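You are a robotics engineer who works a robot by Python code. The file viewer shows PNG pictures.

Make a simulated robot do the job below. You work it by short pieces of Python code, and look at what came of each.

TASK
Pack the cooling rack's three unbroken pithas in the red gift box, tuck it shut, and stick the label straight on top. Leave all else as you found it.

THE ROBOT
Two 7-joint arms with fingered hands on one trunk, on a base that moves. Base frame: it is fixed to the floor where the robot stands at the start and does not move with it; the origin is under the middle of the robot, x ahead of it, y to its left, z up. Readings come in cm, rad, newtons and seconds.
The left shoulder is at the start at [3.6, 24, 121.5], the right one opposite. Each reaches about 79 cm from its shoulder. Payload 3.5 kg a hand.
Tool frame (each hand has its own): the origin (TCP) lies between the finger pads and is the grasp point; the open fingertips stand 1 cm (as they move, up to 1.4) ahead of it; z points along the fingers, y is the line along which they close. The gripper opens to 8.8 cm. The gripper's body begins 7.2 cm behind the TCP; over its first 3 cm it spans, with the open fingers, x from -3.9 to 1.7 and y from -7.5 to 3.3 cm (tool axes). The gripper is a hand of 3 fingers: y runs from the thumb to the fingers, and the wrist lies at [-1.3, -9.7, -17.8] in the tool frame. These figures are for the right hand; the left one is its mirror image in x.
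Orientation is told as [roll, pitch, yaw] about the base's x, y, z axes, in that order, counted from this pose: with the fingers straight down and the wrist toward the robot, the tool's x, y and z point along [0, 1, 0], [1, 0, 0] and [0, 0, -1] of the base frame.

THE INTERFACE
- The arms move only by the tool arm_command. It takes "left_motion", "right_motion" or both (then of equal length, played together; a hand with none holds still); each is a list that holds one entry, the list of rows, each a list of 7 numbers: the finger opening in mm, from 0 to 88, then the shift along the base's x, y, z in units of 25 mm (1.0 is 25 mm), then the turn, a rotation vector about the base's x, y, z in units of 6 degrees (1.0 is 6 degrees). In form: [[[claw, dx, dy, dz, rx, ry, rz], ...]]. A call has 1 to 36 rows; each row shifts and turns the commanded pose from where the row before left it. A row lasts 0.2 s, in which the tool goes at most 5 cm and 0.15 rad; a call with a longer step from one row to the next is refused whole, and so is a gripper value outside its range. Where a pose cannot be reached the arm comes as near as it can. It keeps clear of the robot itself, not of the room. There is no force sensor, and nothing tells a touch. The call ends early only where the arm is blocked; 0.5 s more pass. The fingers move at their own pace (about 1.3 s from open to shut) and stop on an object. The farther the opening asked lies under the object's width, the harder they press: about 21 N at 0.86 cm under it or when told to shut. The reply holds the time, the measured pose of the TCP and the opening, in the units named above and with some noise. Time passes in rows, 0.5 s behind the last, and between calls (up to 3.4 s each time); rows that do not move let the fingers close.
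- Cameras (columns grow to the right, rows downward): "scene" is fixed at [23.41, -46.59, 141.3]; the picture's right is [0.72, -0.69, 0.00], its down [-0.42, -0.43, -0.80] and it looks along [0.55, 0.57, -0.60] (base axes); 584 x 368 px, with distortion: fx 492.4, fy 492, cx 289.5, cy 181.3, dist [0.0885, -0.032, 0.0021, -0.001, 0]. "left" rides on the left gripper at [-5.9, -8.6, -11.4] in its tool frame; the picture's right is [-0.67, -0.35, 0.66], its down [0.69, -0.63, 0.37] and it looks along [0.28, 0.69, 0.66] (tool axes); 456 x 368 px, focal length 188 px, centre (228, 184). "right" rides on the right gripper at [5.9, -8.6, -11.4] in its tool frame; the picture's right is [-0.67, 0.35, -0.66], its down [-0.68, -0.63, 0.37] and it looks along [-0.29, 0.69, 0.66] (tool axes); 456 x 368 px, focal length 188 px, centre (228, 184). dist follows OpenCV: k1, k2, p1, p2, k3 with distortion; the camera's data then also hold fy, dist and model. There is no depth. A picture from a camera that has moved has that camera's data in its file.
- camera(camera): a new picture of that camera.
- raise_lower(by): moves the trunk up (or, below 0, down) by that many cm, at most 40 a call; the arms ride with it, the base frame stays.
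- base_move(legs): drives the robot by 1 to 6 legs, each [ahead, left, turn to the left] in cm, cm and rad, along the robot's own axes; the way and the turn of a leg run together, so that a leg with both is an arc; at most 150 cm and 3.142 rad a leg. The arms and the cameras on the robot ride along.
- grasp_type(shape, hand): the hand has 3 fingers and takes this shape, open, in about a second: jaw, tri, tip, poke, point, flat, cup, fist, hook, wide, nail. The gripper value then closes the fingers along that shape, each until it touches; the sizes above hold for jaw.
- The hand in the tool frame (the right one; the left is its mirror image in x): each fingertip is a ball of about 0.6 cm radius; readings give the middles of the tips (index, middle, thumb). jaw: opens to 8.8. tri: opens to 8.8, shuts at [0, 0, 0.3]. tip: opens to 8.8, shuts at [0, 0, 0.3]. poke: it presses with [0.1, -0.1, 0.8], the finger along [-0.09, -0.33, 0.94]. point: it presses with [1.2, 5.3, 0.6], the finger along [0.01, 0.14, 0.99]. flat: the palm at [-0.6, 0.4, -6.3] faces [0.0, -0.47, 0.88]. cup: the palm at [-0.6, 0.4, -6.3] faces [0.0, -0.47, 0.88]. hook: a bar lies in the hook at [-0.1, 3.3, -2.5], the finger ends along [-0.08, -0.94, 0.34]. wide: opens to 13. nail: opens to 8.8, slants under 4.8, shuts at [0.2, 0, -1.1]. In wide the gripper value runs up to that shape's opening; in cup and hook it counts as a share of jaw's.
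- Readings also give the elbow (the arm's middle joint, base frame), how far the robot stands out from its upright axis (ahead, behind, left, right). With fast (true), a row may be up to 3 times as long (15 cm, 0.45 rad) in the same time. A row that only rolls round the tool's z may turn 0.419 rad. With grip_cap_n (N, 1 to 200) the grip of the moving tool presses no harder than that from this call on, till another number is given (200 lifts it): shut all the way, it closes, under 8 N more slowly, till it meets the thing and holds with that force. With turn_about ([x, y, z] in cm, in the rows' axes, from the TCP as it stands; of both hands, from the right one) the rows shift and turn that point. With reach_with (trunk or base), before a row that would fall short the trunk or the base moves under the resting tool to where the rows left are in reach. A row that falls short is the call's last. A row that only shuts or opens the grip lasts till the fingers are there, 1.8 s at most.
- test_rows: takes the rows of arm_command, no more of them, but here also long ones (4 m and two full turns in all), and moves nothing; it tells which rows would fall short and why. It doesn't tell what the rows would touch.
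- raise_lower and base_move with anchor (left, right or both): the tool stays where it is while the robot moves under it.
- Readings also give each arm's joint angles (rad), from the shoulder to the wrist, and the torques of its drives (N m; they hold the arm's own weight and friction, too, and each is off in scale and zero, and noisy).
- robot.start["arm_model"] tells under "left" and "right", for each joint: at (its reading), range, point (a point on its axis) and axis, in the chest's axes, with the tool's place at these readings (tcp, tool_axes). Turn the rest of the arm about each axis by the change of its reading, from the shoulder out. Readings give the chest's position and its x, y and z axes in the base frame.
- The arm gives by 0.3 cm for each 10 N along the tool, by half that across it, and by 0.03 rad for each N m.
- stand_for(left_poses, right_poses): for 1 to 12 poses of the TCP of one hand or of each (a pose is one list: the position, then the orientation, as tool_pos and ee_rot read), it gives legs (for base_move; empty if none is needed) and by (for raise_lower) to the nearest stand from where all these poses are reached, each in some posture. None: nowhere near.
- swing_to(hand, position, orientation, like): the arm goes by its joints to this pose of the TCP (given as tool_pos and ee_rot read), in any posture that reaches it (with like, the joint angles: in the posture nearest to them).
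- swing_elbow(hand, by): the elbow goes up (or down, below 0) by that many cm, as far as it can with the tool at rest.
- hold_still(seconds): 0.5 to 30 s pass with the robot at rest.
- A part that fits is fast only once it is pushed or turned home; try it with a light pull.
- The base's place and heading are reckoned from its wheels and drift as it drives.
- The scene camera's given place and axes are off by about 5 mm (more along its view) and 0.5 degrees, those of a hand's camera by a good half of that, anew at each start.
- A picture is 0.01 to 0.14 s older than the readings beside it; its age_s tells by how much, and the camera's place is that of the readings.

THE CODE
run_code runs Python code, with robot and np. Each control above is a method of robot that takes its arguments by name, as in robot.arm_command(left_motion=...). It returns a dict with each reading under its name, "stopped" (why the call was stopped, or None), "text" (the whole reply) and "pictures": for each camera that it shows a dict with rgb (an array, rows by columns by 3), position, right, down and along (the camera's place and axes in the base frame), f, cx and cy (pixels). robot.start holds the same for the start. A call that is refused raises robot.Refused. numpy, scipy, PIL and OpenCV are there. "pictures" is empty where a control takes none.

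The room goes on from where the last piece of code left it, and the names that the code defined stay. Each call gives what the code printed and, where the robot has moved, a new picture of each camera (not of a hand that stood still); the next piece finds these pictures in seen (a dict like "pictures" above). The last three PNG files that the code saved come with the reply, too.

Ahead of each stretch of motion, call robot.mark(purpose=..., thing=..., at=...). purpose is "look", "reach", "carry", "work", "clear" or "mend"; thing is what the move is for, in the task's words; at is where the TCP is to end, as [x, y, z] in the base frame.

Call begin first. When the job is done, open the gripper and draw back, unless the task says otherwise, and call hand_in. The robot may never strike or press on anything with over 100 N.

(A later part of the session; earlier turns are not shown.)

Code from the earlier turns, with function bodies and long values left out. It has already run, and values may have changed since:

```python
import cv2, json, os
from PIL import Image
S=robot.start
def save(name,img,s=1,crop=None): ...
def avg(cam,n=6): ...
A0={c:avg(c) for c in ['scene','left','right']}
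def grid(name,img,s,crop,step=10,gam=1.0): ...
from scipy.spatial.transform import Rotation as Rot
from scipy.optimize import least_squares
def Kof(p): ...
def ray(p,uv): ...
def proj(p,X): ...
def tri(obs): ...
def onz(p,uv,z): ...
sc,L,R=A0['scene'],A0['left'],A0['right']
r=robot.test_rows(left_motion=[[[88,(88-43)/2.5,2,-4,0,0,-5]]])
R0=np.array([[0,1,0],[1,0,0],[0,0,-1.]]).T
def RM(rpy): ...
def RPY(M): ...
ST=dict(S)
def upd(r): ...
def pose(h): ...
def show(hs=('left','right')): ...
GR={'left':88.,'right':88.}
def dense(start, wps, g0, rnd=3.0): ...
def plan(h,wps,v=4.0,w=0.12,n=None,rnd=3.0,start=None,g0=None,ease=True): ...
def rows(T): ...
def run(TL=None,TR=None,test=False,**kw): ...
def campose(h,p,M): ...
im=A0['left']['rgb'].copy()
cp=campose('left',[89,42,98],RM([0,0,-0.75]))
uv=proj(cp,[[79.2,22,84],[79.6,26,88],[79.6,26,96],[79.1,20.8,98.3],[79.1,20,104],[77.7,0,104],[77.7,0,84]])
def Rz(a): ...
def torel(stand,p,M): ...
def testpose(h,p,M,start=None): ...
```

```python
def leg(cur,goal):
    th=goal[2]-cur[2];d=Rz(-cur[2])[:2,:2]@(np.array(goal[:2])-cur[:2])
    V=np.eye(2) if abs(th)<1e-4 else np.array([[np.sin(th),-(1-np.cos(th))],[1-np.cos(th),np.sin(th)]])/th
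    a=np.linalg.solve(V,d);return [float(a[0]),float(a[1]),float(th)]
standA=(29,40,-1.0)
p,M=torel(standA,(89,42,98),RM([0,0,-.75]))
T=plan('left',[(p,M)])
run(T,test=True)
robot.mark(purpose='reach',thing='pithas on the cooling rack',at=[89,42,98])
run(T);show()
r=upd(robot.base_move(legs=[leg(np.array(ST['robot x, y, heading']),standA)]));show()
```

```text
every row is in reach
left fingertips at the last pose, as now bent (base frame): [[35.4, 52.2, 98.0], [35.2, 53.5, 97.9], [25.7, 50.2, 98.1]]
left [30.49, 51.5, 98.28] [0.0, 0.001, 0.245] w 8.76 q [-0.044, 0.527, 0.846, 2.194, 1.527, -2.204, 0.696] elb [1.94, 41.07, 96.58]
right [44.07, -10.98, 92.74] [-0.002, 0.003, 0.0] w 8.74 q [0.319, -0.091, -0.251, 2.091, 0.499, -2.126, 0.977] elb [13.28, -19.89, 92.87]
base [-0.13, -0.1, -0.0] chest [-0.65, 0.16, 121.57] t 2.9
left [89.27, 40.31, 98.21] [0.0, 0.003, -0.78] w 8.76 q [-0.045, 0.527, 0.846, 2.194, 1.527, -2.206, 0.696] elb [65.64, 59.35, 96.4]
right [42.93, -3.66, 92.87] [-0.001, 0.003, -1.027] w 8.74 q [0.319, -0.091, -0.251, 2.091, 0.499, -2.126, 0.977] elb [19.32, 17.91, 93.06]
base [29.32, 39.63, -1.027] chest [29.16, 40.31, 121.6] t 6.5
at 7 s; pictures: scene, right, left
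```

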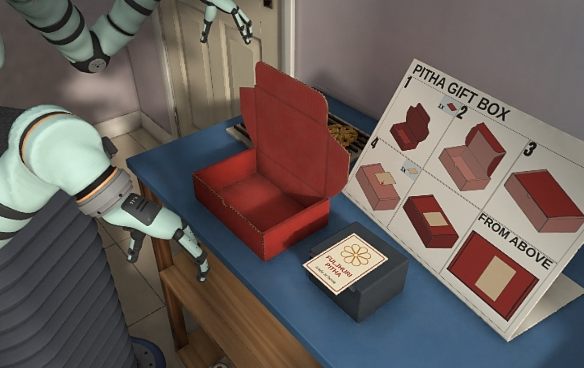

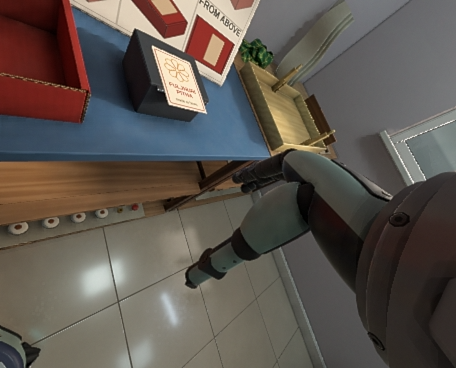

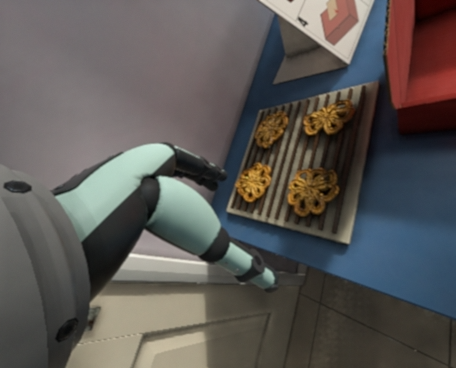

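```python
A1={c:avg(c) for c in ['scene','left','right']}
def rect(name,p,z,xr,yr,s=30,gam=0.8,tick=2):
    # top view: up = +x, left = +y
    xs=np.arange(xr[1],xr[0],-1/s);ys=np.arange(yr[1],yr[0],-1/s)
    X,Y=np.meshgrid(xs,ys,indexing='ij')
    uv=proj(p,np.stack([X.ravel(),Y.ravel(),np.full(X.size,z)],1)).reshape(X.shape+(2,)).astype(np.float32)
    im=cv2.remap(p['rgb'],uv[...,0],uv[...,1],cv2.INTER_CUBIC);im=(255*(im/255.)**gam).astype(np.uint8)
    for x in range(int(xr[0])+1,int(xr[1])+1):
        if x%tick==0:
            v=int((xr[1]-x)*s);cv2.line(im,(0,v),(10,v),(255,255,0),1);cv2.putText(im,str(x),(12,v+4),0,.45,(255,255,0),1)
    for y in range(int(yr[0])+1,int(yr[1])+1):
        if y%tick==0:
            u=int((yr[1]-y)*s);cv2.line(im,(u,0),(u,10),(255,255,0),1);cv2.putText(im,str(y),(u-8,24),0,.45,(255,255,0),1)
    if name: Image.fromarray(im).save(name)
    return im
grid('a.png',A1['left']['rgb'],6,(215,40,430,255),gam=0.8)
rect('b.png',A1['left'],80.5,(78,110),(5,41))
grid('c.png',A1['scene']['rgb'],8,(215,90,385,175),gam=0.7)
```

```text
at 7 s; pictures: a.png, b.png, c.png
```

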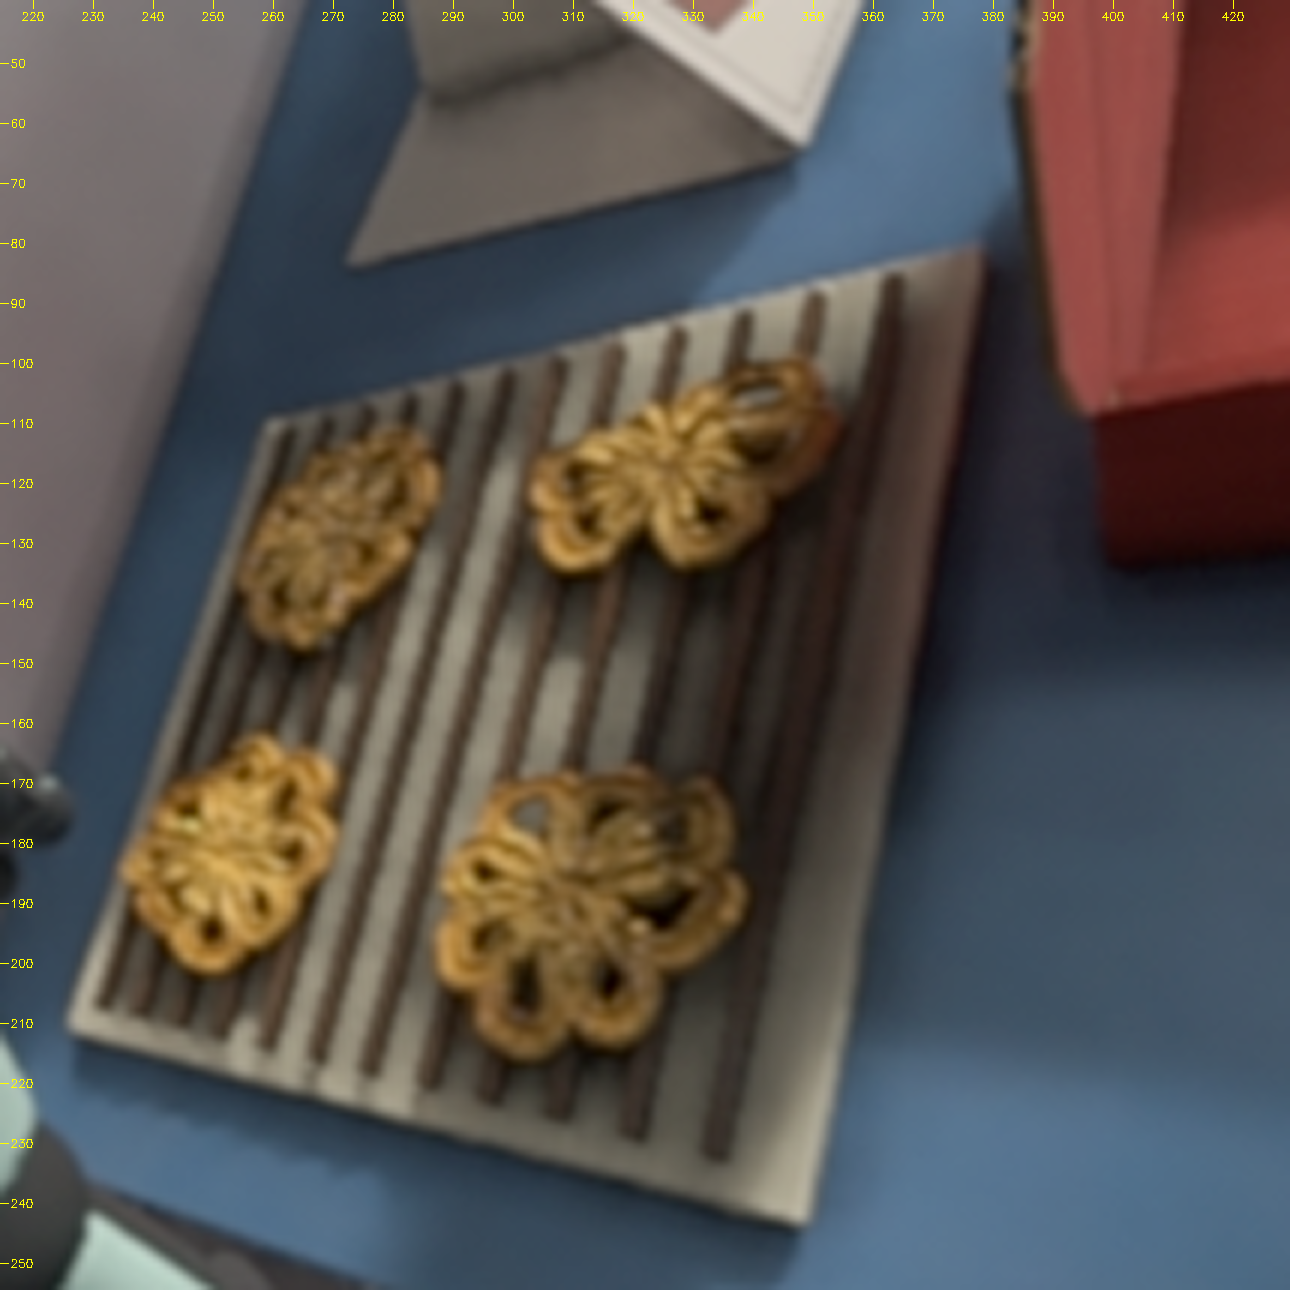

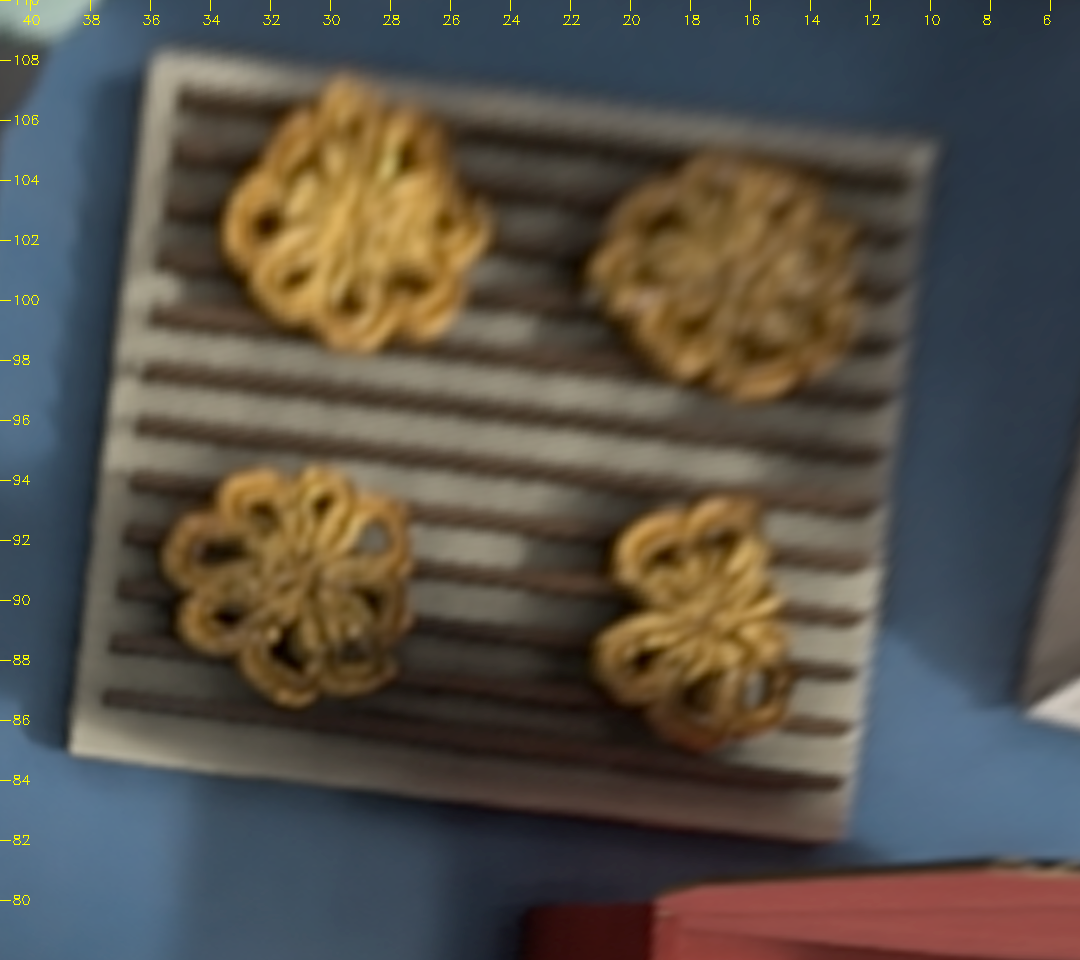

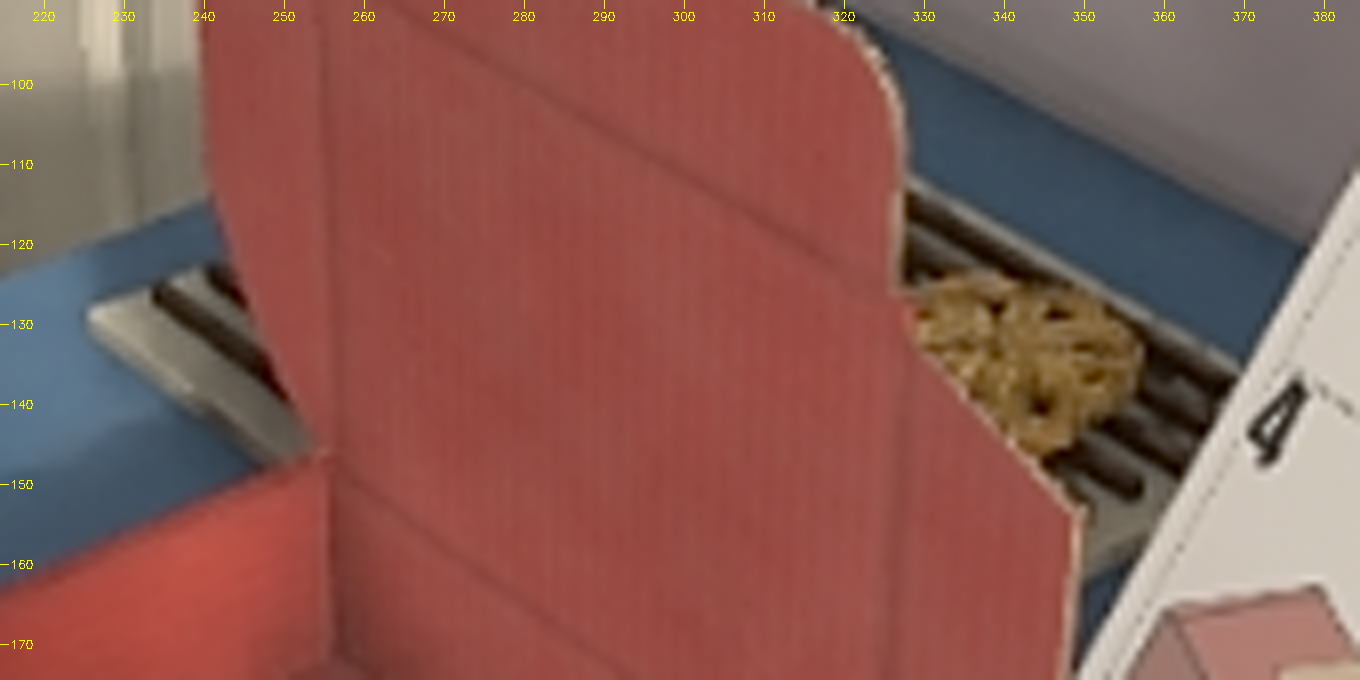

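```python
L1,R1=A1['left'],A1['right']
print('BLb',onz(L1,(399.5,133.5),77.4),'BLt',onz(L1,(397,108.5),83.8),'boardBL',onz(L1,(349,64),77.4))
for n,obs in {'rackFL':[(sc,(225.7,128.7)),(L1,(349.5,243.5))],'pithaC':[(sc,(341,133)),(L1,(270,128))],'boardBL':[(sc,(341,191)),(L1,(349,64))],'BLt':[(sc,(254,146)),(L1,(397,108.5))],'barend':[(sc,(234,126)),(L1,(334,232))]}.items(): print(n,*tri(obs))
grid('a.png',R1['rgb'],5,(0,0,270,170),gam=0.7)
grid('b.png',A1['scene']['rgb'],8,(180,0,290,60),gam=0.8)
grid('c.png',A1['scene']['rgb'],6,(100,190,230,300),gam=0.7)
for h in['left','right']:
    p,M=pose(h);tips=p+np.array(ST[h+'_fingertips'])@M.T;print(h,tips,proj(sc,tips),proj(A1[h],tips))
```

```text
BLb [79.79 21.34 77.4 ] BLt [79.8  21.76 83.8 ] boardBL [86.94  3.08 77.4 ]
rackFL [84.72 38.71 79.19] [[1.6, -0.6], [3.2, 2.0]]
pithaC [100.95  16.42  80.57] [[-0.4, 0.5], [-0.7, -0.3]]
boardBL [86.86  3.83 78.11] [[-0.4, 0.3], [-0.6, -0.2]]
BLt [79.6  22.18 84.14] [[0.9, -0.5], [2.1, 0.5]]
barend [86.47 37.56 79.78] [[1.7, -0.8], [3.3, 2.0]]
left [[92.44 36.47 98.01]
 [93.49 37.41 97.9 ]
 [85.69 43.75 98.12]] [[253.8   47.71]
 [254.63  45.76]
 [210.12  46.03]] [[220.7  179.08]
 [212.   188.45]
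 [266.02 280.03]]
right [[45.95 -7.67 92.64]
 [44.71 -8.42 92.54]
 [40.26  0.65 92.77]] [[205.71 278.45]
 [201.3  287.49]
 [132.37 266.7 ]] [[237.04 176.34]
 [245.7  186.73]
 [193.21 279.74]]
at 7 s; pictures: a.png, b.png, c.png
```

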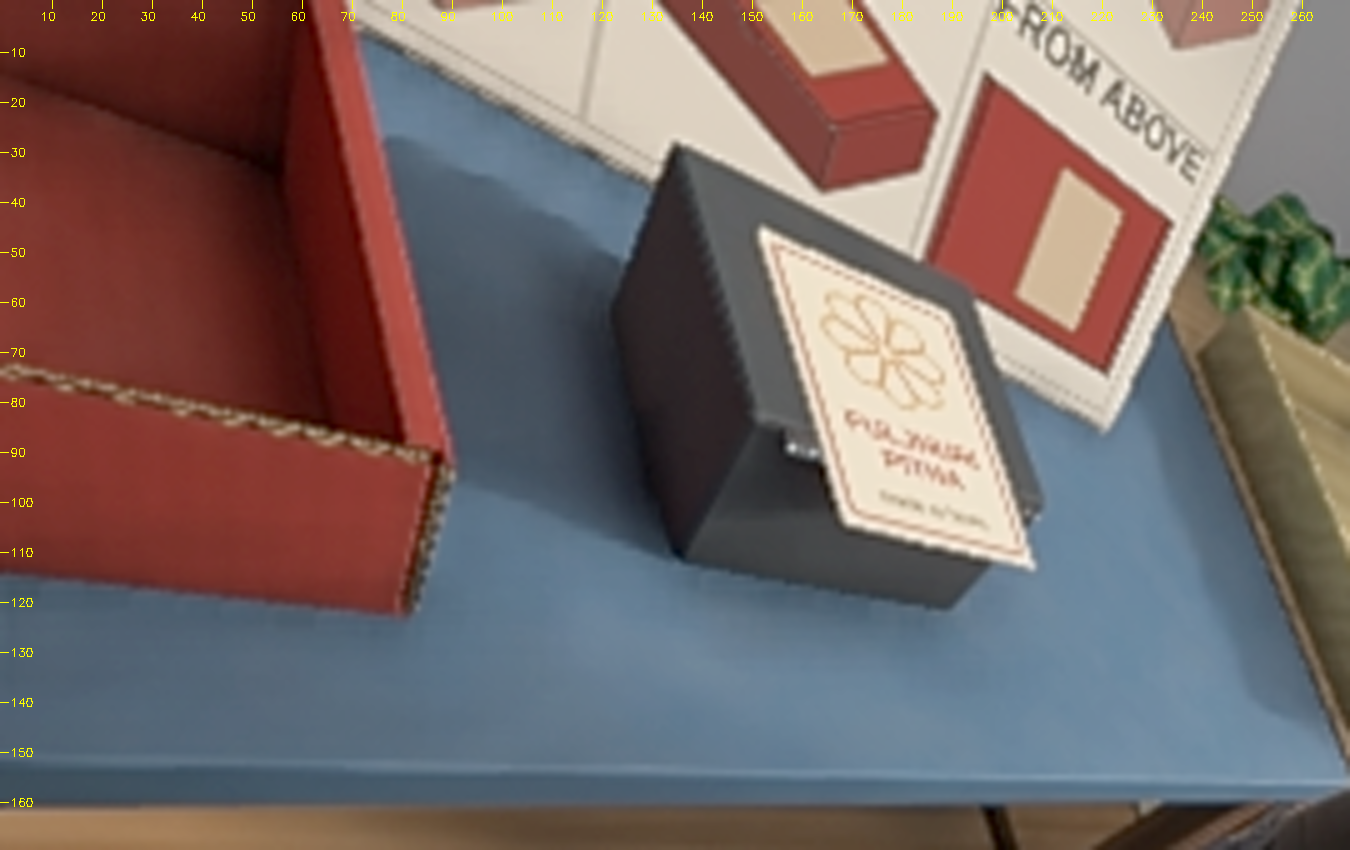

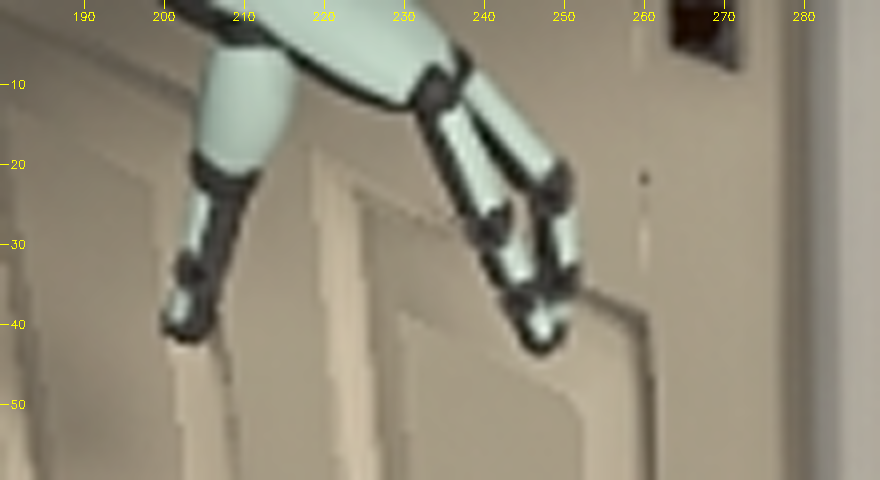

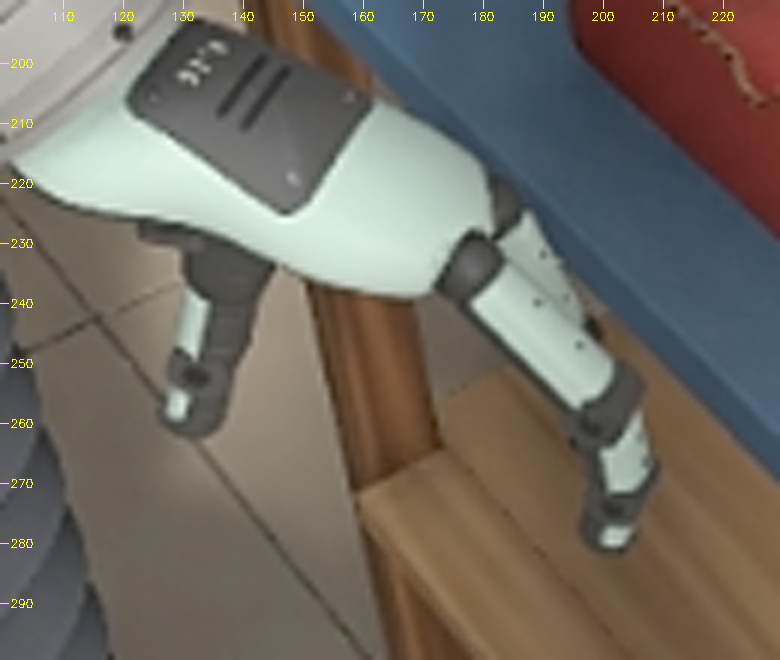

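```python
def tile(name,items,s=8,half=20,gam=0.7,cols=4):
    ims=[]
    for p,c,*m in items:
        x0,y0=int(c[0])-half,int(c[1])-half
        im=cv2.copyMakeBorder(p['rgb'],60,60,60,60,cv2.BORDER_CONSTANT)[y0+60:y0+60+2*half,x0+60:x0+60+2*half]
        im=cv2.resize((255*(im/255.)**gam).astype(np.uint8),None,fx=s,fy=s,interpolation=cv2.INTER_CUBIC)
        for x in range(x0,x0+2*half):
            if x%5==0:
                X=int((x-x0+.5)*s);cv2.line(im,(X,0),(X,6),(255,255,0),1)
                if x%10==0:cv2.putText(im,str(x),(X-12,18),0,.38,(255,255,0),1)
        for y in range(y0,y0+2*half):
            if y%5==0:
                Y=int((y-y0+.5)*s);cv2.line(im,(0,Y),(6,Y),(255,255,0),1)
                if y%10==0:cv2.putText(im,str(y),(8,Y+4),0,.38,(255,255,0),1)
        for q in (m[0] if m else []):
            cv2.drawMarker(im,(int((q[0]-x0+.5)*s),int((q[1]-y0+.5)*s)),(0,255,0),cv2.MARKER_CROSS,9,1)
        ims.append(cv2.copyMakeBorder(im,1,1,1,1,cv2.BORDER_CONSTANT,value=(255,255,255)))
    while len(ims)%cols: ims.append(np.zeros_like(ims[0]))
    Image.fromarray(np.vstack([np.hstack(ims[i:i+cols]) for i in range(0,len(ims),cols)])).save(name)
S1=dict(ST)
def tipsW(s,h): return np.array(s[h+'_tool_pos'])+np.array(s[h+'_fingertips'])@RM(s[h+'_ee_rot']).T
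it=[]
for h in['left','right']:
    u=proj(sc,tipsW(S,h));print(u);it+=[(sc,u[0],u),(sc,u[2],u)]
for h in['left','right']:
    u=proj(A1[h],tipsW(S1,h));it+=[(A1[h],u[0],u),(A1[h],u[2],u)]
tile('a.png',it)
```

```text
[[101.44 164.6 ]
 [ 98.03 161.46]
 [ 39.12 188.26]]
[[238.42 278.43]
 [245.64 285.19]
 [174.17 326.51]]
at 7 s; pictures: a.png
```

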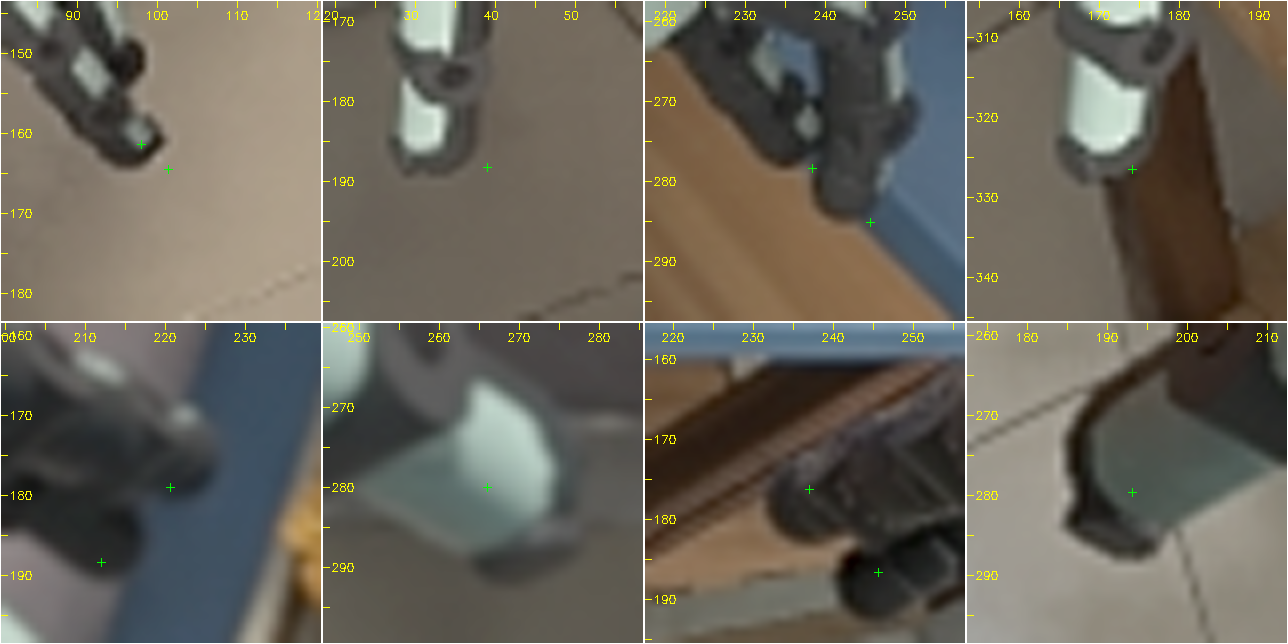

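```python
# pictures: dict with cam name, stand index, tool rotation
def tag(p,cam,stand,st):
    q=dict(p);q['cam']=cam;q['stand']=stand
    if cam!='scene': q['M']=RM(st[cam+'_ee_rot'])
    return q
sc=tag(A0['scene'],'scene',0,S);L=tag(A0['left'],'left',0,S);R=tag(A0['right'],'right',0,S)
L1=tag(A1['left'],'left',1,S1);R1=tag(A1['right'],'right',1,S1)
STANDS={0:(0,0),1:(29.3,39.6)}
CAL={'scene':np.zeros(6),'left':np.zeros(6),'right':np.zeros(6),1:np.zeros(3)}
def DW(k,C=None):
    C=C or CAL
    if k==0: return np.eye(3),np.zeros(3)
    d=C[k];c=np.array([*STANDS[k],0.]);Rm=Rz(d[2]);return Rm,c-Rm@c+np.array([d[0],d[1],0])
def fix(p,C=None):
    C=C or CAL;q=dict(p);e=C[p['cam']];M=p.get('M',np.eye(3))
    dR=Rot.from_rotvec(M@e[3:]).as_matrix();Rm,t=DW(0 if p['cam']=='scene' else p['stand'],C)
    q['position']=Rm@(p['position']+M@e[:3])+t
    for k in['right','down','along']:q[k]=Rm@dR@p[k]
    return q
def toW(k,X,C=None): Rm,t=DW(k,C);return np.array(X)@Rm.T+t
def toR(k,X): Rm,t=DW(k);return (np.array(X)-t)@Rm
OBS={
'FRt':[(sc,(263.3,233)),(L,(340,36)),(R,(183,104.5)),(R1,(90,92))],
'FRb':[(sc,(264,261)),(L,(347.5,67.5)),(R,(167,126)),(R1,(82.5,122.5))],
'FLt':[(sc,(192,173)),(L,(233.5,141.5))],
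'FLb':[(sc,(196,198)),(L,(251,156))],
'BRt':[(sc,(329,198.5)),(L,(289,24.5)),(R,(221,87.5))],
'BLt':[(sc,(254,146)),(L,(213,109)),(L1,(397,108.5))],
'BLb':[(L1,(399.5,133.5))],
'BRb':[(sc,(327.5,224))],
'flapR':[(sc,(350,154)),(R,(276,61))],
'flapL':[(sc,(239.5,87)),(L,(161,88))],
'lidL':[(sc,(254,85)),(L,(165.5,57))],
'labBL':[(sc,(353.5,232.5)),(R,(246,125.5)),(R1,(151,44.5))],
'labFL':[(sc,(302.5,264.5)),(R,(223,148)),(R1,(168,104.5))],
'labBR':[(sc,(388,258.5)),(R1,(189.5,62))],
'labFR':[(sc,(336.5,294.5)),(R1,(206.5,113.5))],
'dispBL':[(sc,(355,221)),(R,(243.5,116)),(R1,(134.5,28))],
'dispFLb':[(R,(203.5,150)),(R1,(136,111)),(L,(376,23.5))],
'dispFRb':[(sc,(358,322)),(R1,(190,121))],
'boardBL':[(sc,(341,191)),(L1,(349,64))],
'boardBR':[(sc,(508,341)),(R1,(220.5,86.5))],
'rackFL':[(sc,(225.7,128.7)),(L1,(349.5,243.5))],
'barend':[(sc,(234,126)),(L1,(334,232))],
}
KN=[(sc,0,tipsW(S,'left')[0],(96.5,160)),(sc,0,tipsW(S,'left')[2],(33,184)),(sc,0,tipsW(S,'right')[0],(235.5,274)),(sc,0,tipsW(S,'right')[1],(242.5,280.5)),(sc,0,tipsW(S,'right')[2],(171,323)),
(sc,1,tipsW(S1,'left')[0],(247,40.7)),(sc,1,tipsW(S1,'left')[2],(203,39)),(sc,1,tipsW(S1,'right')[1],(200.7,277.5)),(sc,1,tipsW(S1,'right')[2],(131.5,257.5)),
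(L1,1,tipsW(S1,'left')[0],(221.3,175.2)),(L1,1,tipsW(S1,'left')[1],(212.3,185.3)),(R1,1,tipsW(S1,'right')[0],(237,178)),(R1,1,tipsW(S1,'right')[1],(245.5,187.5))]
def boxpts(b):
    x,y,a,z,W,D,H=b;o={}
    for n,(i,j) in {'FR':(-1,-1),'FL':(-1,1),'BR':(1,-1),'BL':(1,1)}.items():
        for m,k in(('b',0),('t',1)):o[n+m]=np.array([x,y,z])+Rz(a)@np.array([i*D/2,j*W/2,k*H])
    return o
BOX=np.array([71,11,-.06,77.4,22.8,15.2,6.4]);PT={}
def BA(verbose=True):
    global CAL,BOX,PT
    free=[k for k in OBS if k not in boxpts(BOX)];keys=list(CAL)
    x0=np.concatenate([CAL[k] for k in keys]+[BOX]+[tri([(fix(p),u) for p,u in OBS[k]])[0] for k in free])
    def unpack(x):
        C={};i=0
        for k in keys:C[k]=x[i:i+len(CAL[k])];i+=len(CAL[k])
        b=x[i:i+7];i+=7;P=boxpts(b)
        for k in free:P[k]=x[i:i+3];i+=3
        return C,b,P
    def res(x):
        C,b,P=unpack(x);r=[];ca={}
        def F(p):
            if id(p) not in ca:ca[id(p)]=fix(p,C)
            return ca[id(p)]
        for k,v in OBS.items():
            for p,u in v:r+=list((proj(F(p),P[k])[0]-u)/.7)
        for p,s,X,u in KN:r+=list((proj(F(p),toW(s,X,C))[0]-u)/1.)
        for k in keys:
            r+=list(C[k]/({'scene':[.6]*3+[.009]*3,'left':[.3]*3+[.005]*3,'right':[.3]*3+[.005]*3}.get(k,[2,2,.04])))
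        for k in['boardBL','boardBR','dispFLb','dispFRb']:r.append((P[k][2]-b[3])/.3)
        return np.array(r)
    o=least_squares(res,x0,loss='soft_l1');CAL,BOX,PT=unpack(o.x)
    if verbose:
        with np.printoptions(precision=3):print(CAL,BOX,'rms',np.sqrt(np.mean(o.fun**2)))
        for k,v in OBS.items():print(k,PT[k],[np.round(proj(fix(p),PT[k])[0]-u,1).tolist() for p,u in v])
        print([np.round(proj(fix(p),toW(s,X))[0]-u,1).tolist() for p,s,X,u in KN])
BA()
```

```text
{'scene': array([ 0.033,  0.227, -0.588, -0.006, -0.001, -0.006]), 'left': array([ 0.249, -0.077,  0.068,  0.003, -0.004, -0.006]), 'right': array([ 0.208, -0.25 , -0.412,  0.01 , -0.001, -0.002]), 1: array([0.262, 0.472, 0.016])} [71.901 11.309 -0.078 76.423 23.219 15.361  6.273] rms 0.6183052682068778
FRt [63.34  0.34 82.7 ] [[0.3, 1.9], [-0.9, 0.2], [-0.1, 1.8], [-0.5, -0.0]]
FRb [63.34  0.34 76.42] [[0.5, -0.2], [0.8, 0.2], [-0.0, 0.7], [-0.1, -0.1]]
FLt [65.15 23.48 82.7 ] [[0.2, -0.3], [-0.5, 0.3]]
FLb [65.15 23.48 76.42] [[-0.3, -0.7], [0.1, 0.6]]
BRt [78.65 -0.87 82.7 ] [[0.1, -0.0], [-0.3, -0.2], [0.4, -0.2]]
BLt [80.47 22.28 82.7 ] [[0.5, -0.2], [1.0, 0.0], [0.3, -1.2]]
BLb [80.47 22.28 76.42] [[-0.0, 0.1]]
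BRb [78.65 -0.87 76.42] [[-0.1, -0.4]]
flapR [78.14 -5.07 95.01] [[-0.1, -0.2], [-0.0, 0.2]]
flapL [80.67 26.43 94.97] [[-0.0, -0.0], [0.0, 0.0]]
lidL [80.04 21.06 97.53] [[0.0, 0.0], [-0.0, -0.0]]
labBL [ 73.93 -10.53  83.76] [[0.0, -0.4], [-0.3, 0.4], [0.1, -0.0]]
labFL [62.68 -9.51 83.46] [[-0.2, 0.1], [-0.1, 0.4], [-0.0, -0.4]]
labBR [ 73.28 -18.11  83.67] [[0.1, -0.2], [-0.0, 0.2]]
labFR [ 61.99 -17.17  83.48] [[-0.2, 0.3], [0.0, -0.5]]
dispBL [76.53 -8.76 83.52] [[0.1, -0.1], [-0.2, -0.2], [0.1, 0.1]]
dispFLb [66.15 -7.91 76.53] [[0.1, 0.4], [-0.3, 0.1], [-0.1, -0.1]]
dispFRb [ 65.21 -19.39  76.38] [[0.0, -0.1], [0.1, 0.0]]
boardBL [88.16  3.87 76.55] [[0.1, 0.0], [0.1, 0.1]]
boardBR [ 78.89 -36.85  76.23] [[-0.2, 0.2], [0.3, -1.3]]
rackFL [85.8  39.88 77.01] [[-0.9, 0.2], [-0.2, -0.2]]
barend [87.76 38.67 77.55] [[-0.1, 0.0], [-0.0, -0.0]]
[[-0.0, 0.5], [0.2, 0.3], [-0.3, 0.7], [0.0, 0.9], [-0.6, 0.0], [-0.0, 0.6], [0.2, 0.8], [0.3, -1.2], [0.0, -0.5], [-0.0, 0.5], [0.2, -0.2], [0.7, -1.1], [0.6, -0.5]]
at 7 s; pictures: none, as the robot has not moved
```

```python
fs,fL1=fix(sc),fix(L1)
print(tri([(fs,(341,133)),(fL1,(270,128))]))
print(tri([(fs,(355.5,150.5)),(fL1,(298.5,102))]),tri([(fs,(355.5,150.5)),(fL1,(307.5,100))]))
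rect('a.png',fL1,78.8,(82,114),(6,42),s=28)
a=rect(None,fs,78.8,(94,110),(8,24),s=35);b=rect(None,fL1,78.8,(94,110),(8,24),s=35)
Image.fromarray(np.hstack([a,b])).save('b.png')
```

```text
(array([102.94,  16.93,  78.63]), [[-0.2, 0.2], [-0.3, -0.1]])
(array([98.59,  9.91, 77.92]), [[-4.0, 4.1], [-5.2, -2.3]]) (array([97.24,  9.59, 78.07]), [[-6.7, 6.5], [-8.5, -3.8]])
at 7 s; pictures: a.png, b.png
```

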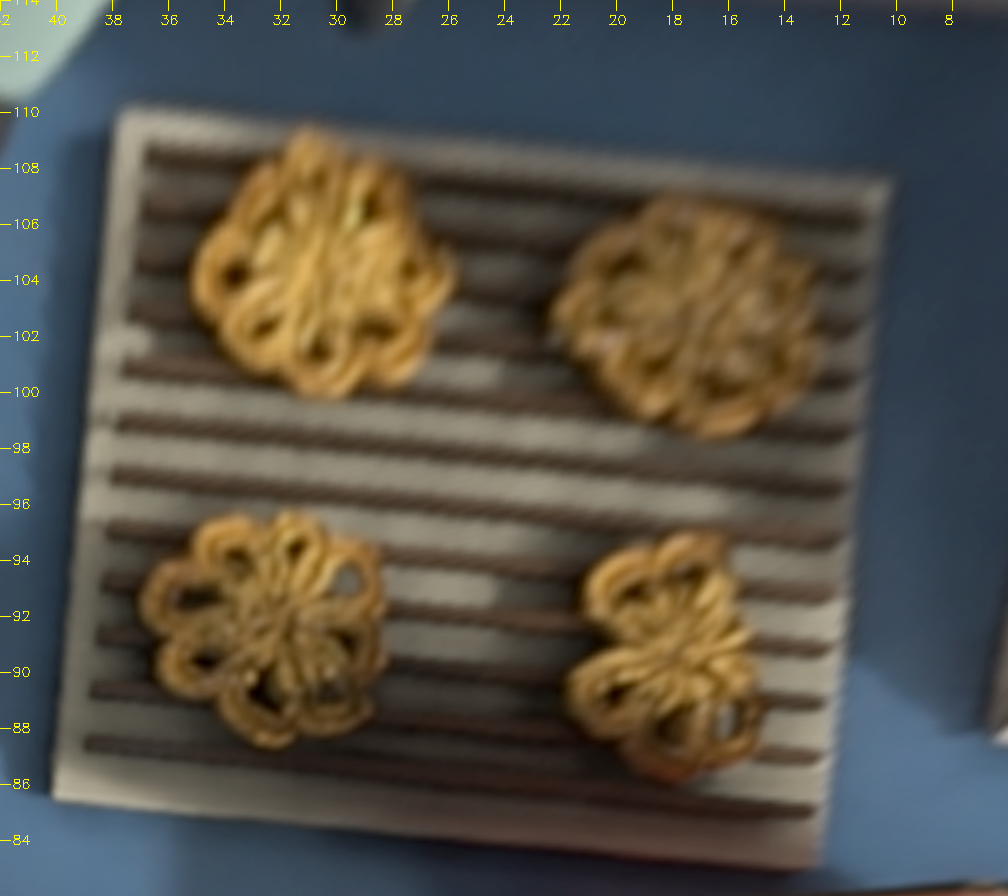

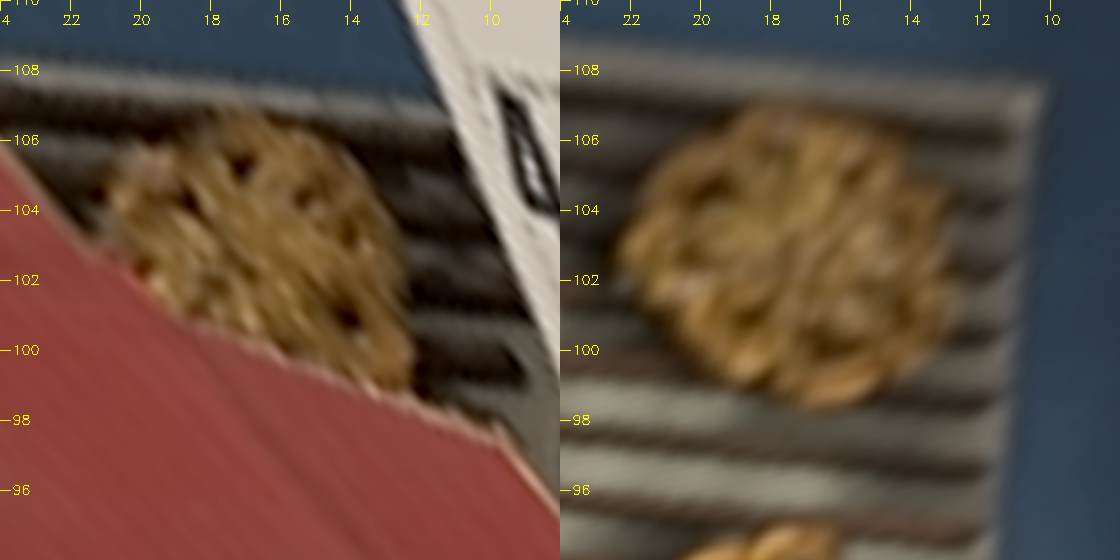

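```python
K=1
def cur(h):
    p,M=pose(h);Rm,t=DW(K);return Rm@p+t,Rm@M
def W2R(wps):
    Rm,t=DW(K);o=[]
    for w in wps:
        w=list(w)+[None]*(3-len(w));M=w[1]
        if M is not None: M=Rm.T@(M if np.ndim(M)==2 else RM(M))
        o.append((Rm.T@(np.array(w[0],float)-t),M,w[2]))
    return o
def planW(h,wps,**k): return plan(h,W2R(wps),**k)
def mark(pu,th,at): robot.mark(purpose=pu,thing=th,at=[float(x) for x in toR(K,at)])
def pic(c,n=4): return tag(avg(c,n),c,K,ST)
def showW(hs=('left','right')):
    for h in hs:
        p,M=cur(h);print(h,p,RPY(M),'w',ST[h+'_width'],'elb',ST[h+'_elbow'],'q',ST[h+'_joint angles'])
PA=np.array([91.7,32.3,78.5]);YA=-0.85
mark('reach','first unbroken pitha',PA)
upd(robot.grasp_type(shape='wide',hand='left'));GR['left']=130.
print(ST['left_width'],ST['left_fingertips'])
run(planW('left',[([91.7,32.3,85],[0,0,YA],104)],v=3));showW(['left']);print(ST['left_fingertips'])
L2=pic('left');S2=dict(ST)
grid('a.png',L2['rgb'],4,(130,30,456,330),gam=.8)
rect('b.png',fix(L2),78.8,(82,114),(6,42),s=28)
```

```text
12.84 [[-0.46, 6.87, -1.06], [0.89, 6.9, -0.93], [0.1, -6.97, -1.19]]
left [91.63 32.31 84.94] [-0.    0.   -0.85] w 10.54 elb [62.09, 51.11, 92.99] q [0.105, 0.279, 0.639, 1.845, 0.969, -1.702, 0.185]
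[[-0.43, 5.63, -0.26], [0.87, 5.61, -0.04], [-0.07, -5.93, -0.33]]
at 9 s; pictures: scene, left, a.png, b.png
```

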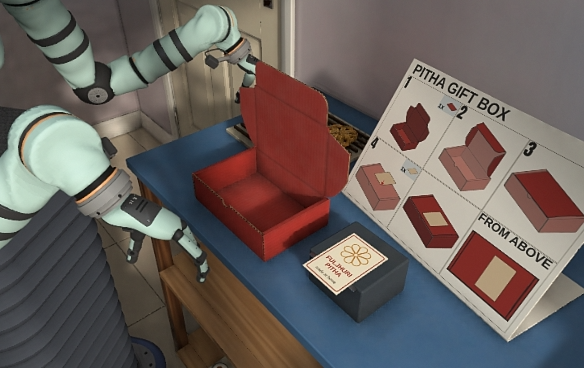

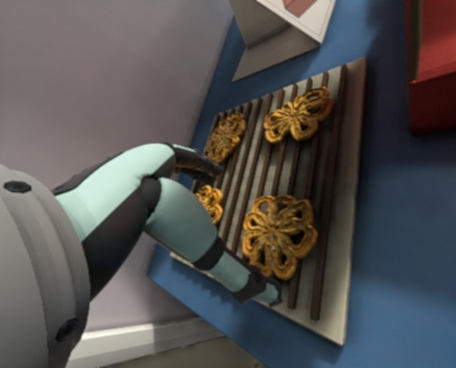

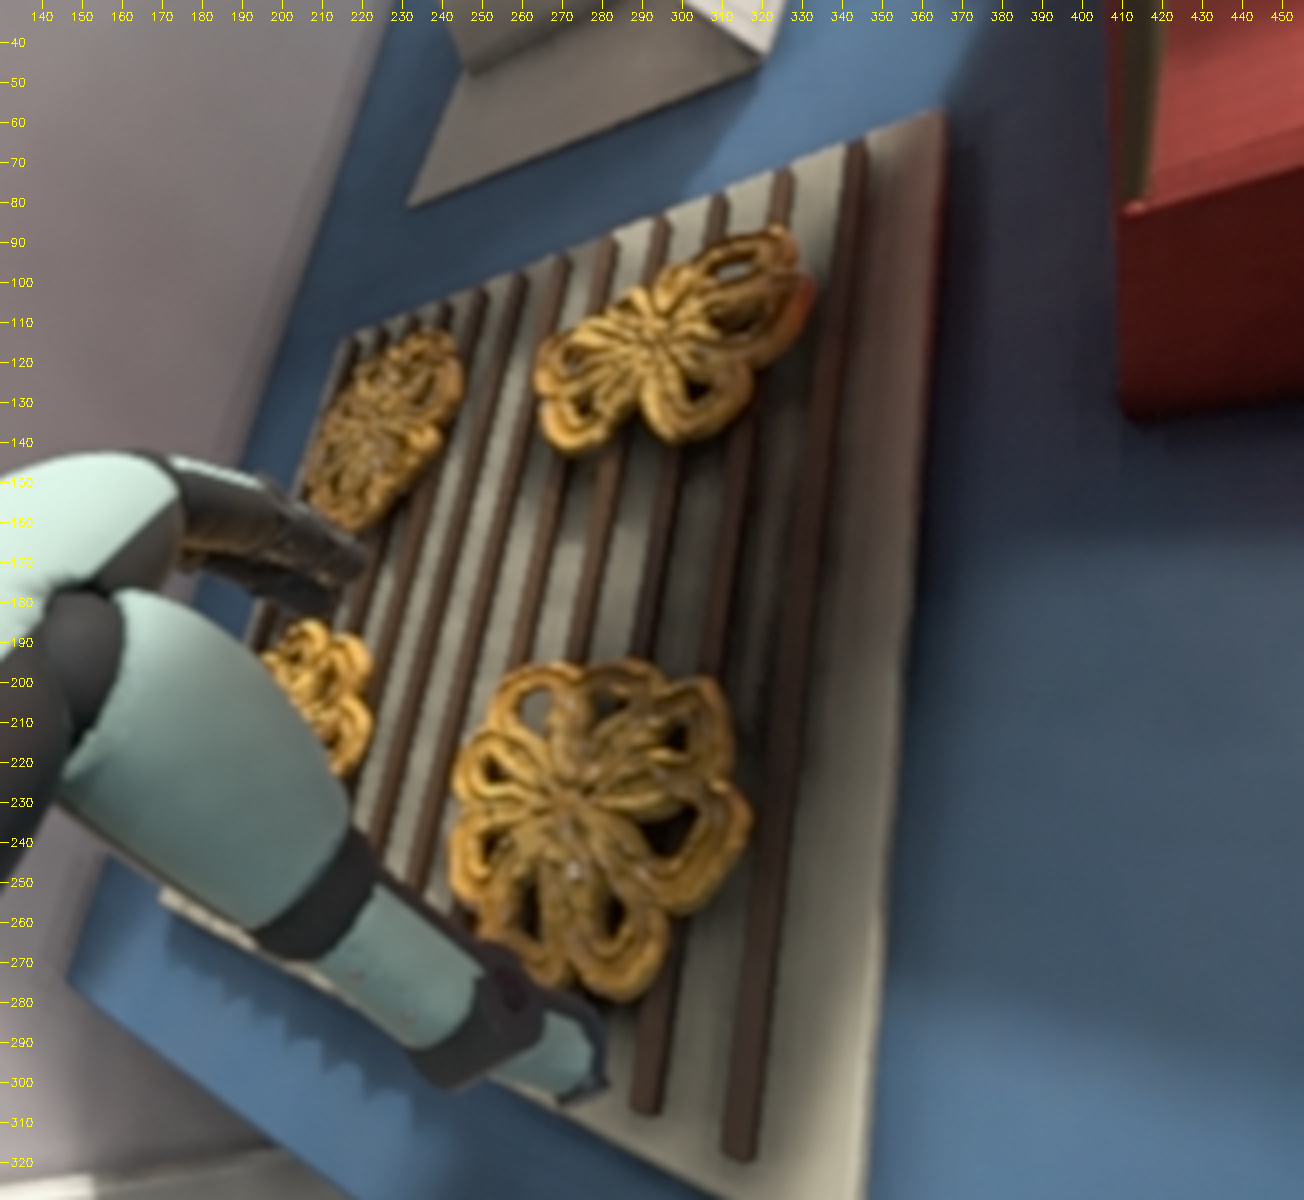

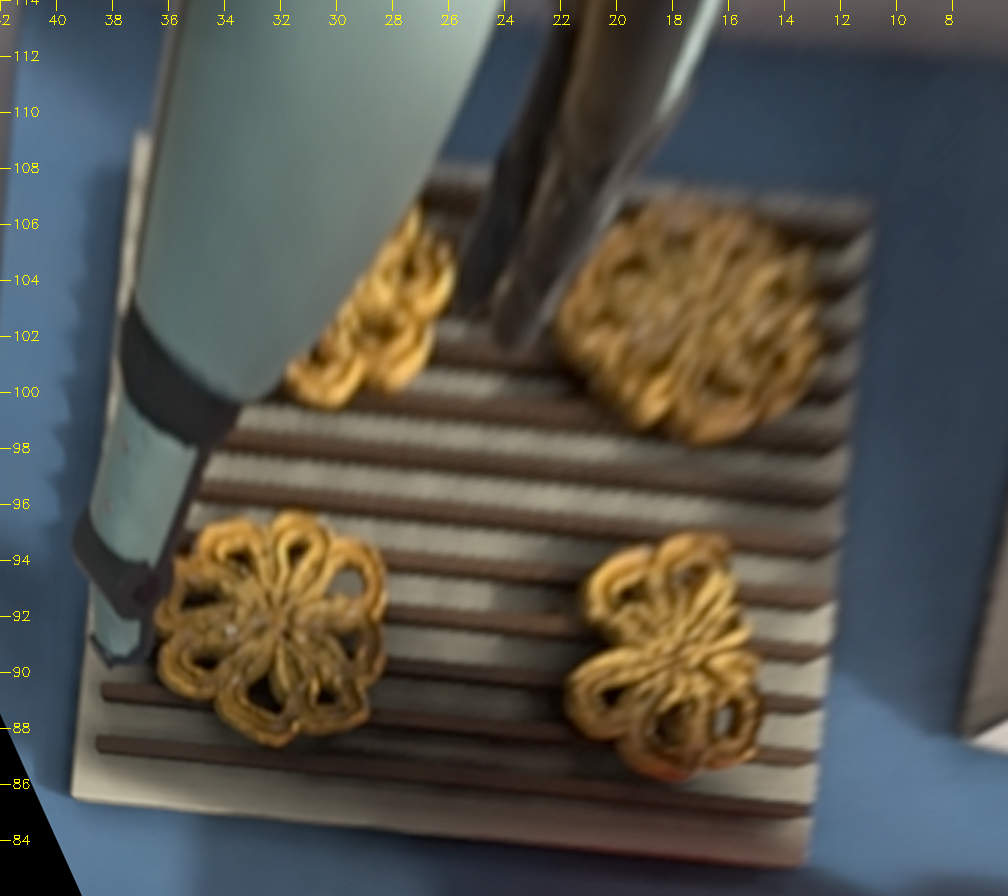

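```python
OBS['barend'].append((L2,(314.5,319)));OBS['BLb'].append((L2,(411,134)));OBS['BLt'].append((L2,(410,82)));OBS['boardBL'].append((L2,(321,44)))
OBS['bar2']=[(L1,(320,228.5)),(L2,(291,307.5))]
OBS['barfar']=[(L1,(363.5,85.5)),(L2,(343.5,65))]
OBS['rackFR']=[(L1,(378.5,80)),(L2,(365,56.5))]
OBS['boardback']=[(L1,(272,84)),(L2,(231,81.5))]
OBS['Actr']=[(L1,(309,188)),(L2,(271.5,230))]
OBS['Ahole']=[(L1,(303.3,175)),(L2,(263,207))]
OBS['Dctr']=[(L1,(325,116)),(L2,(292,112))]
BA()
def bestz(pa,pb,c,r,zs):
    o=[]
    for z in zs:
        a=cv2.GaussianBlur(rect(None,pa,z,(c[0]-r,c[0]+r),(c[1]-r,c[1]+r),s=10,tick=999).astype(float),(0,0),2).mean(2);b=cv2.GaussianBlur(rect(None,pb,z,(c[0]-r,c[0]+r),(c[1]-r,c[1]+r),s=10,tick=999).astype(float),(0,0),2).mean(2)
        o.append(np.corrcoef(a.ravel(),b.ravel())[0,1])
    return zs[int(np.argmax(o))],max(o)
zs=np.arange(76.5,80.5,.1)
print('pitha',bestz(fix(L1),fix(L2),(91.5,31.7),3,zs),bestz(fix(L1),fix(L2),(90.5,18),3,zs),'bars',bestz(fix(L1),fix(L2),(92,25),2.5,zs))
rect('b.png',fix(L2),78.8,(85,98),(25,39),s=60,tick=1)
```

```text
{'scene': array([-0.013,  0.215, -0.611, -0.005, -0.002, -0.006]), 'left': array([ 0.224, -0.071,  0.113,  0.002, -0.002, -0.006]), 'right': array([ 0.224, -0.282, -0.451,  0.01 , -0.001, -0.002]), 1: array([0.26 , 0.485, 0.016])} [71.948 11.348 -0.079 76.381 23.219 15.38   6.306] rms 0.5795081556924083
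FRt [63.37  0.38 82.69] [[0.2, 1.8], [-1.0, 0.1], [-0.1, 1.7], [-0.5, -0.1]]
FRb [63.37  0.38 76.38] [[0.4, -0.2], [0.8, 0.2], [-0.0, 0.7], [-0.1, -0.1]]
FLt [65.2  23.53 82.69] [[0.2, -0.3], [-0.6, 0.4]]
FLb [65.2  23.53 76.38] [[-0.3, -0.6], [0.2, 0.7]]
BRt [78.7  -0.83 82.69] [[0.1, -0.0], [-0.4, -0.3], [0.5, -0.2]]
BLt [80.53 22.32 82.69] [[0.6, -0.1], [1.0, 0.0], [0.1, -1.1], [0.3, 0.2]]
BLb [80.53 22.32 76.38] [[-0.1, 0.3], [-0.2, -0.3]]
BRb [78.7  -0.83 76.38] [[-0.1, -0.3]]
flapR [78.18 -5.04 95.01] [[-0.1, -0.2], [-0.0, 0.2]]
flapL [80.68 26.45 95.  ] [[-0.0, -0.0], [0.0, 0.0]]
lidL [80.06 21.08 97.55] [[0.0, 0.1], [-0.1, -0.0]]
labBL [ 73.98 -10.5   83.74] [[0.1, -0.4], [-0.3, 0.3], [0.1, 0.0]]
labFL [62.71 -9.49 83.44] [[-0.2, 0.1], [-0.1, 0.3], [-0.0, -0.4]]
labBR [ 73.31 -18.1   83.65] [[0.1, -0.2], [-0.0, 0.2]]
labFR [ 62.02 -17.15  83.47] [[-0.2, 0.3], [0.0, -0.5]]
dispBL [76.58 -8.73 83.51] [[0.1, -0.2], [-0.2, -0.3], [0.1, 0.2]]
dispFLb [66.21 -7.88 76.46] [[0.1, 0.3], [-0.4, 0.1], [-0.0, -0.2]]
dispFRb [ 65.24 -19.38  76.35] [[0.0, -0.0], [0.0, 0.0]]
boardBL [88.28  3.94 76.48] [[0.2, 0.0], [-0.3, 0.6], [0.3, -0.3]]
boardBR [ 78.94 -36.84  76.2 ] [[-0.2, 0.2], [0.3, -1.4]]
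rackFL [85.84 39.89 77.05] [[-0.9, 0.2], [-0.2, -0.2]]
barend [87.79 38.74 77.64] [[-0.2, -0.2], [-0.1, 0.3], [0.1, -0.2]]
bar2 [89.71 38.51 77.85] [[0.1, 0.0], [-0.1, -0.0]]
barfar [85.19 12.41 78.17] [[-0.1, -0.0], [0.1, -0.0]]
rackFR [83.29 10.66 76.59] [[-0.0, -0.0], [0.0, 0.0]]
boardback [107.08  -0.02  76.57] [[-0.0, 0.0], [0.0, -0.0]]
Actr [91.89 32.08 78.8 ] [[0.2, 0.2], [-0.1, -0.1]]
Ahole [93.17 29.65 78.94] [[0.1, 0.1], [-0.1, -0.1]]
Dctr [90.71 17.53 78.97] [[0.4, -0.9], [-0.2, 0.5]]
[[0.0, 0.6], [0.3, 0.3], [-0.3, 0.7], [0.0, 0.9], [-0.6, -0.0], [-0.0, 0.8], [0.2, 1.0], [0.3, -1.2], [-0.0, -0.6], [-0.1, 0.5], [0.1, -0.1], [0.7, -1.1], [0.6, -0.5]]
pitha (np.float64(78.59999999999988), np.float64(0.9696538455790624)) (np.float64(78.2999999999999), np.float64(0.9714855311667977)) bars (np.float64(77.29999999999995), np.float64(0.9740473997818645))
at 9 s; pictures: b.png
```

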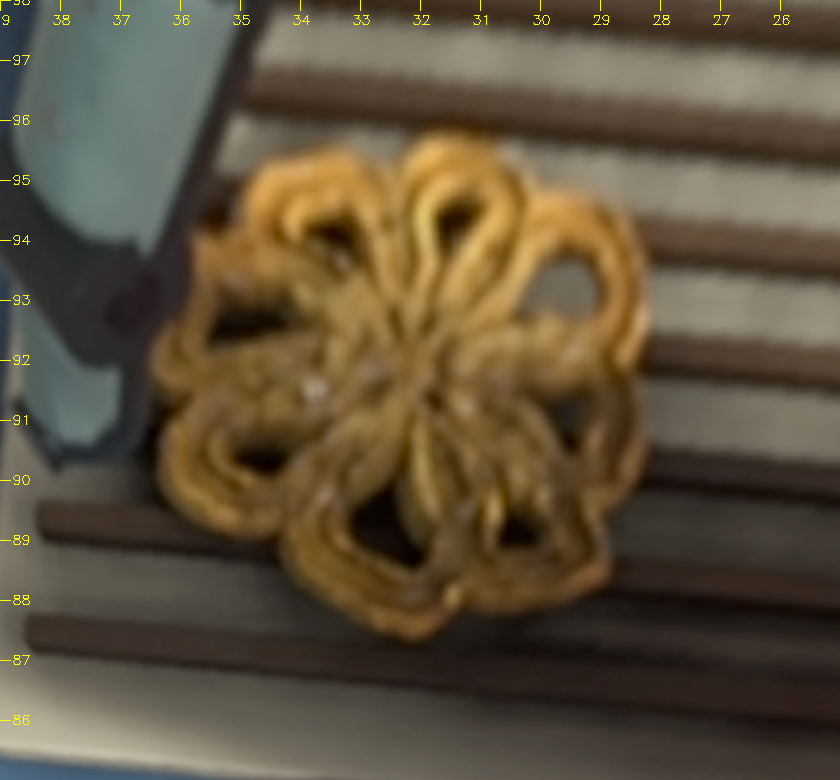

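```python
PA=np.array([91.75,32.1,78.7])
mark('reach','first unbroken pitha',PA)
def hold(T,g,n=1): return T+[(T[-1][0],T[-1][1],g)]*n
T=planW('left',[(PA,[0,0,YA],104)],v=2)
T=hold(hold(T,104,1),60,1)
run(T,grip_cap_n=3);showW(['left']);print(ST['left_fingertips'])
L3=pic('left');grid('a.png',L3['rgb'],4,(130,100,400,330),gam=.8)
```

```text
left [91.77 32.11 78.7 ] [-0.   -0.   -0.85] w 6.96 elb [60.36, 51.66, 92.53] q [0.073, 0.244, 0.6, 1.682, 0.864, -1.429, 0.012]
[[-0.44, 3.95, 0.38], [0.87, 3.78, 0.32], [0.01, -4.18, 0.26]]
at 12 s; pictures: scene, left, a.png
```

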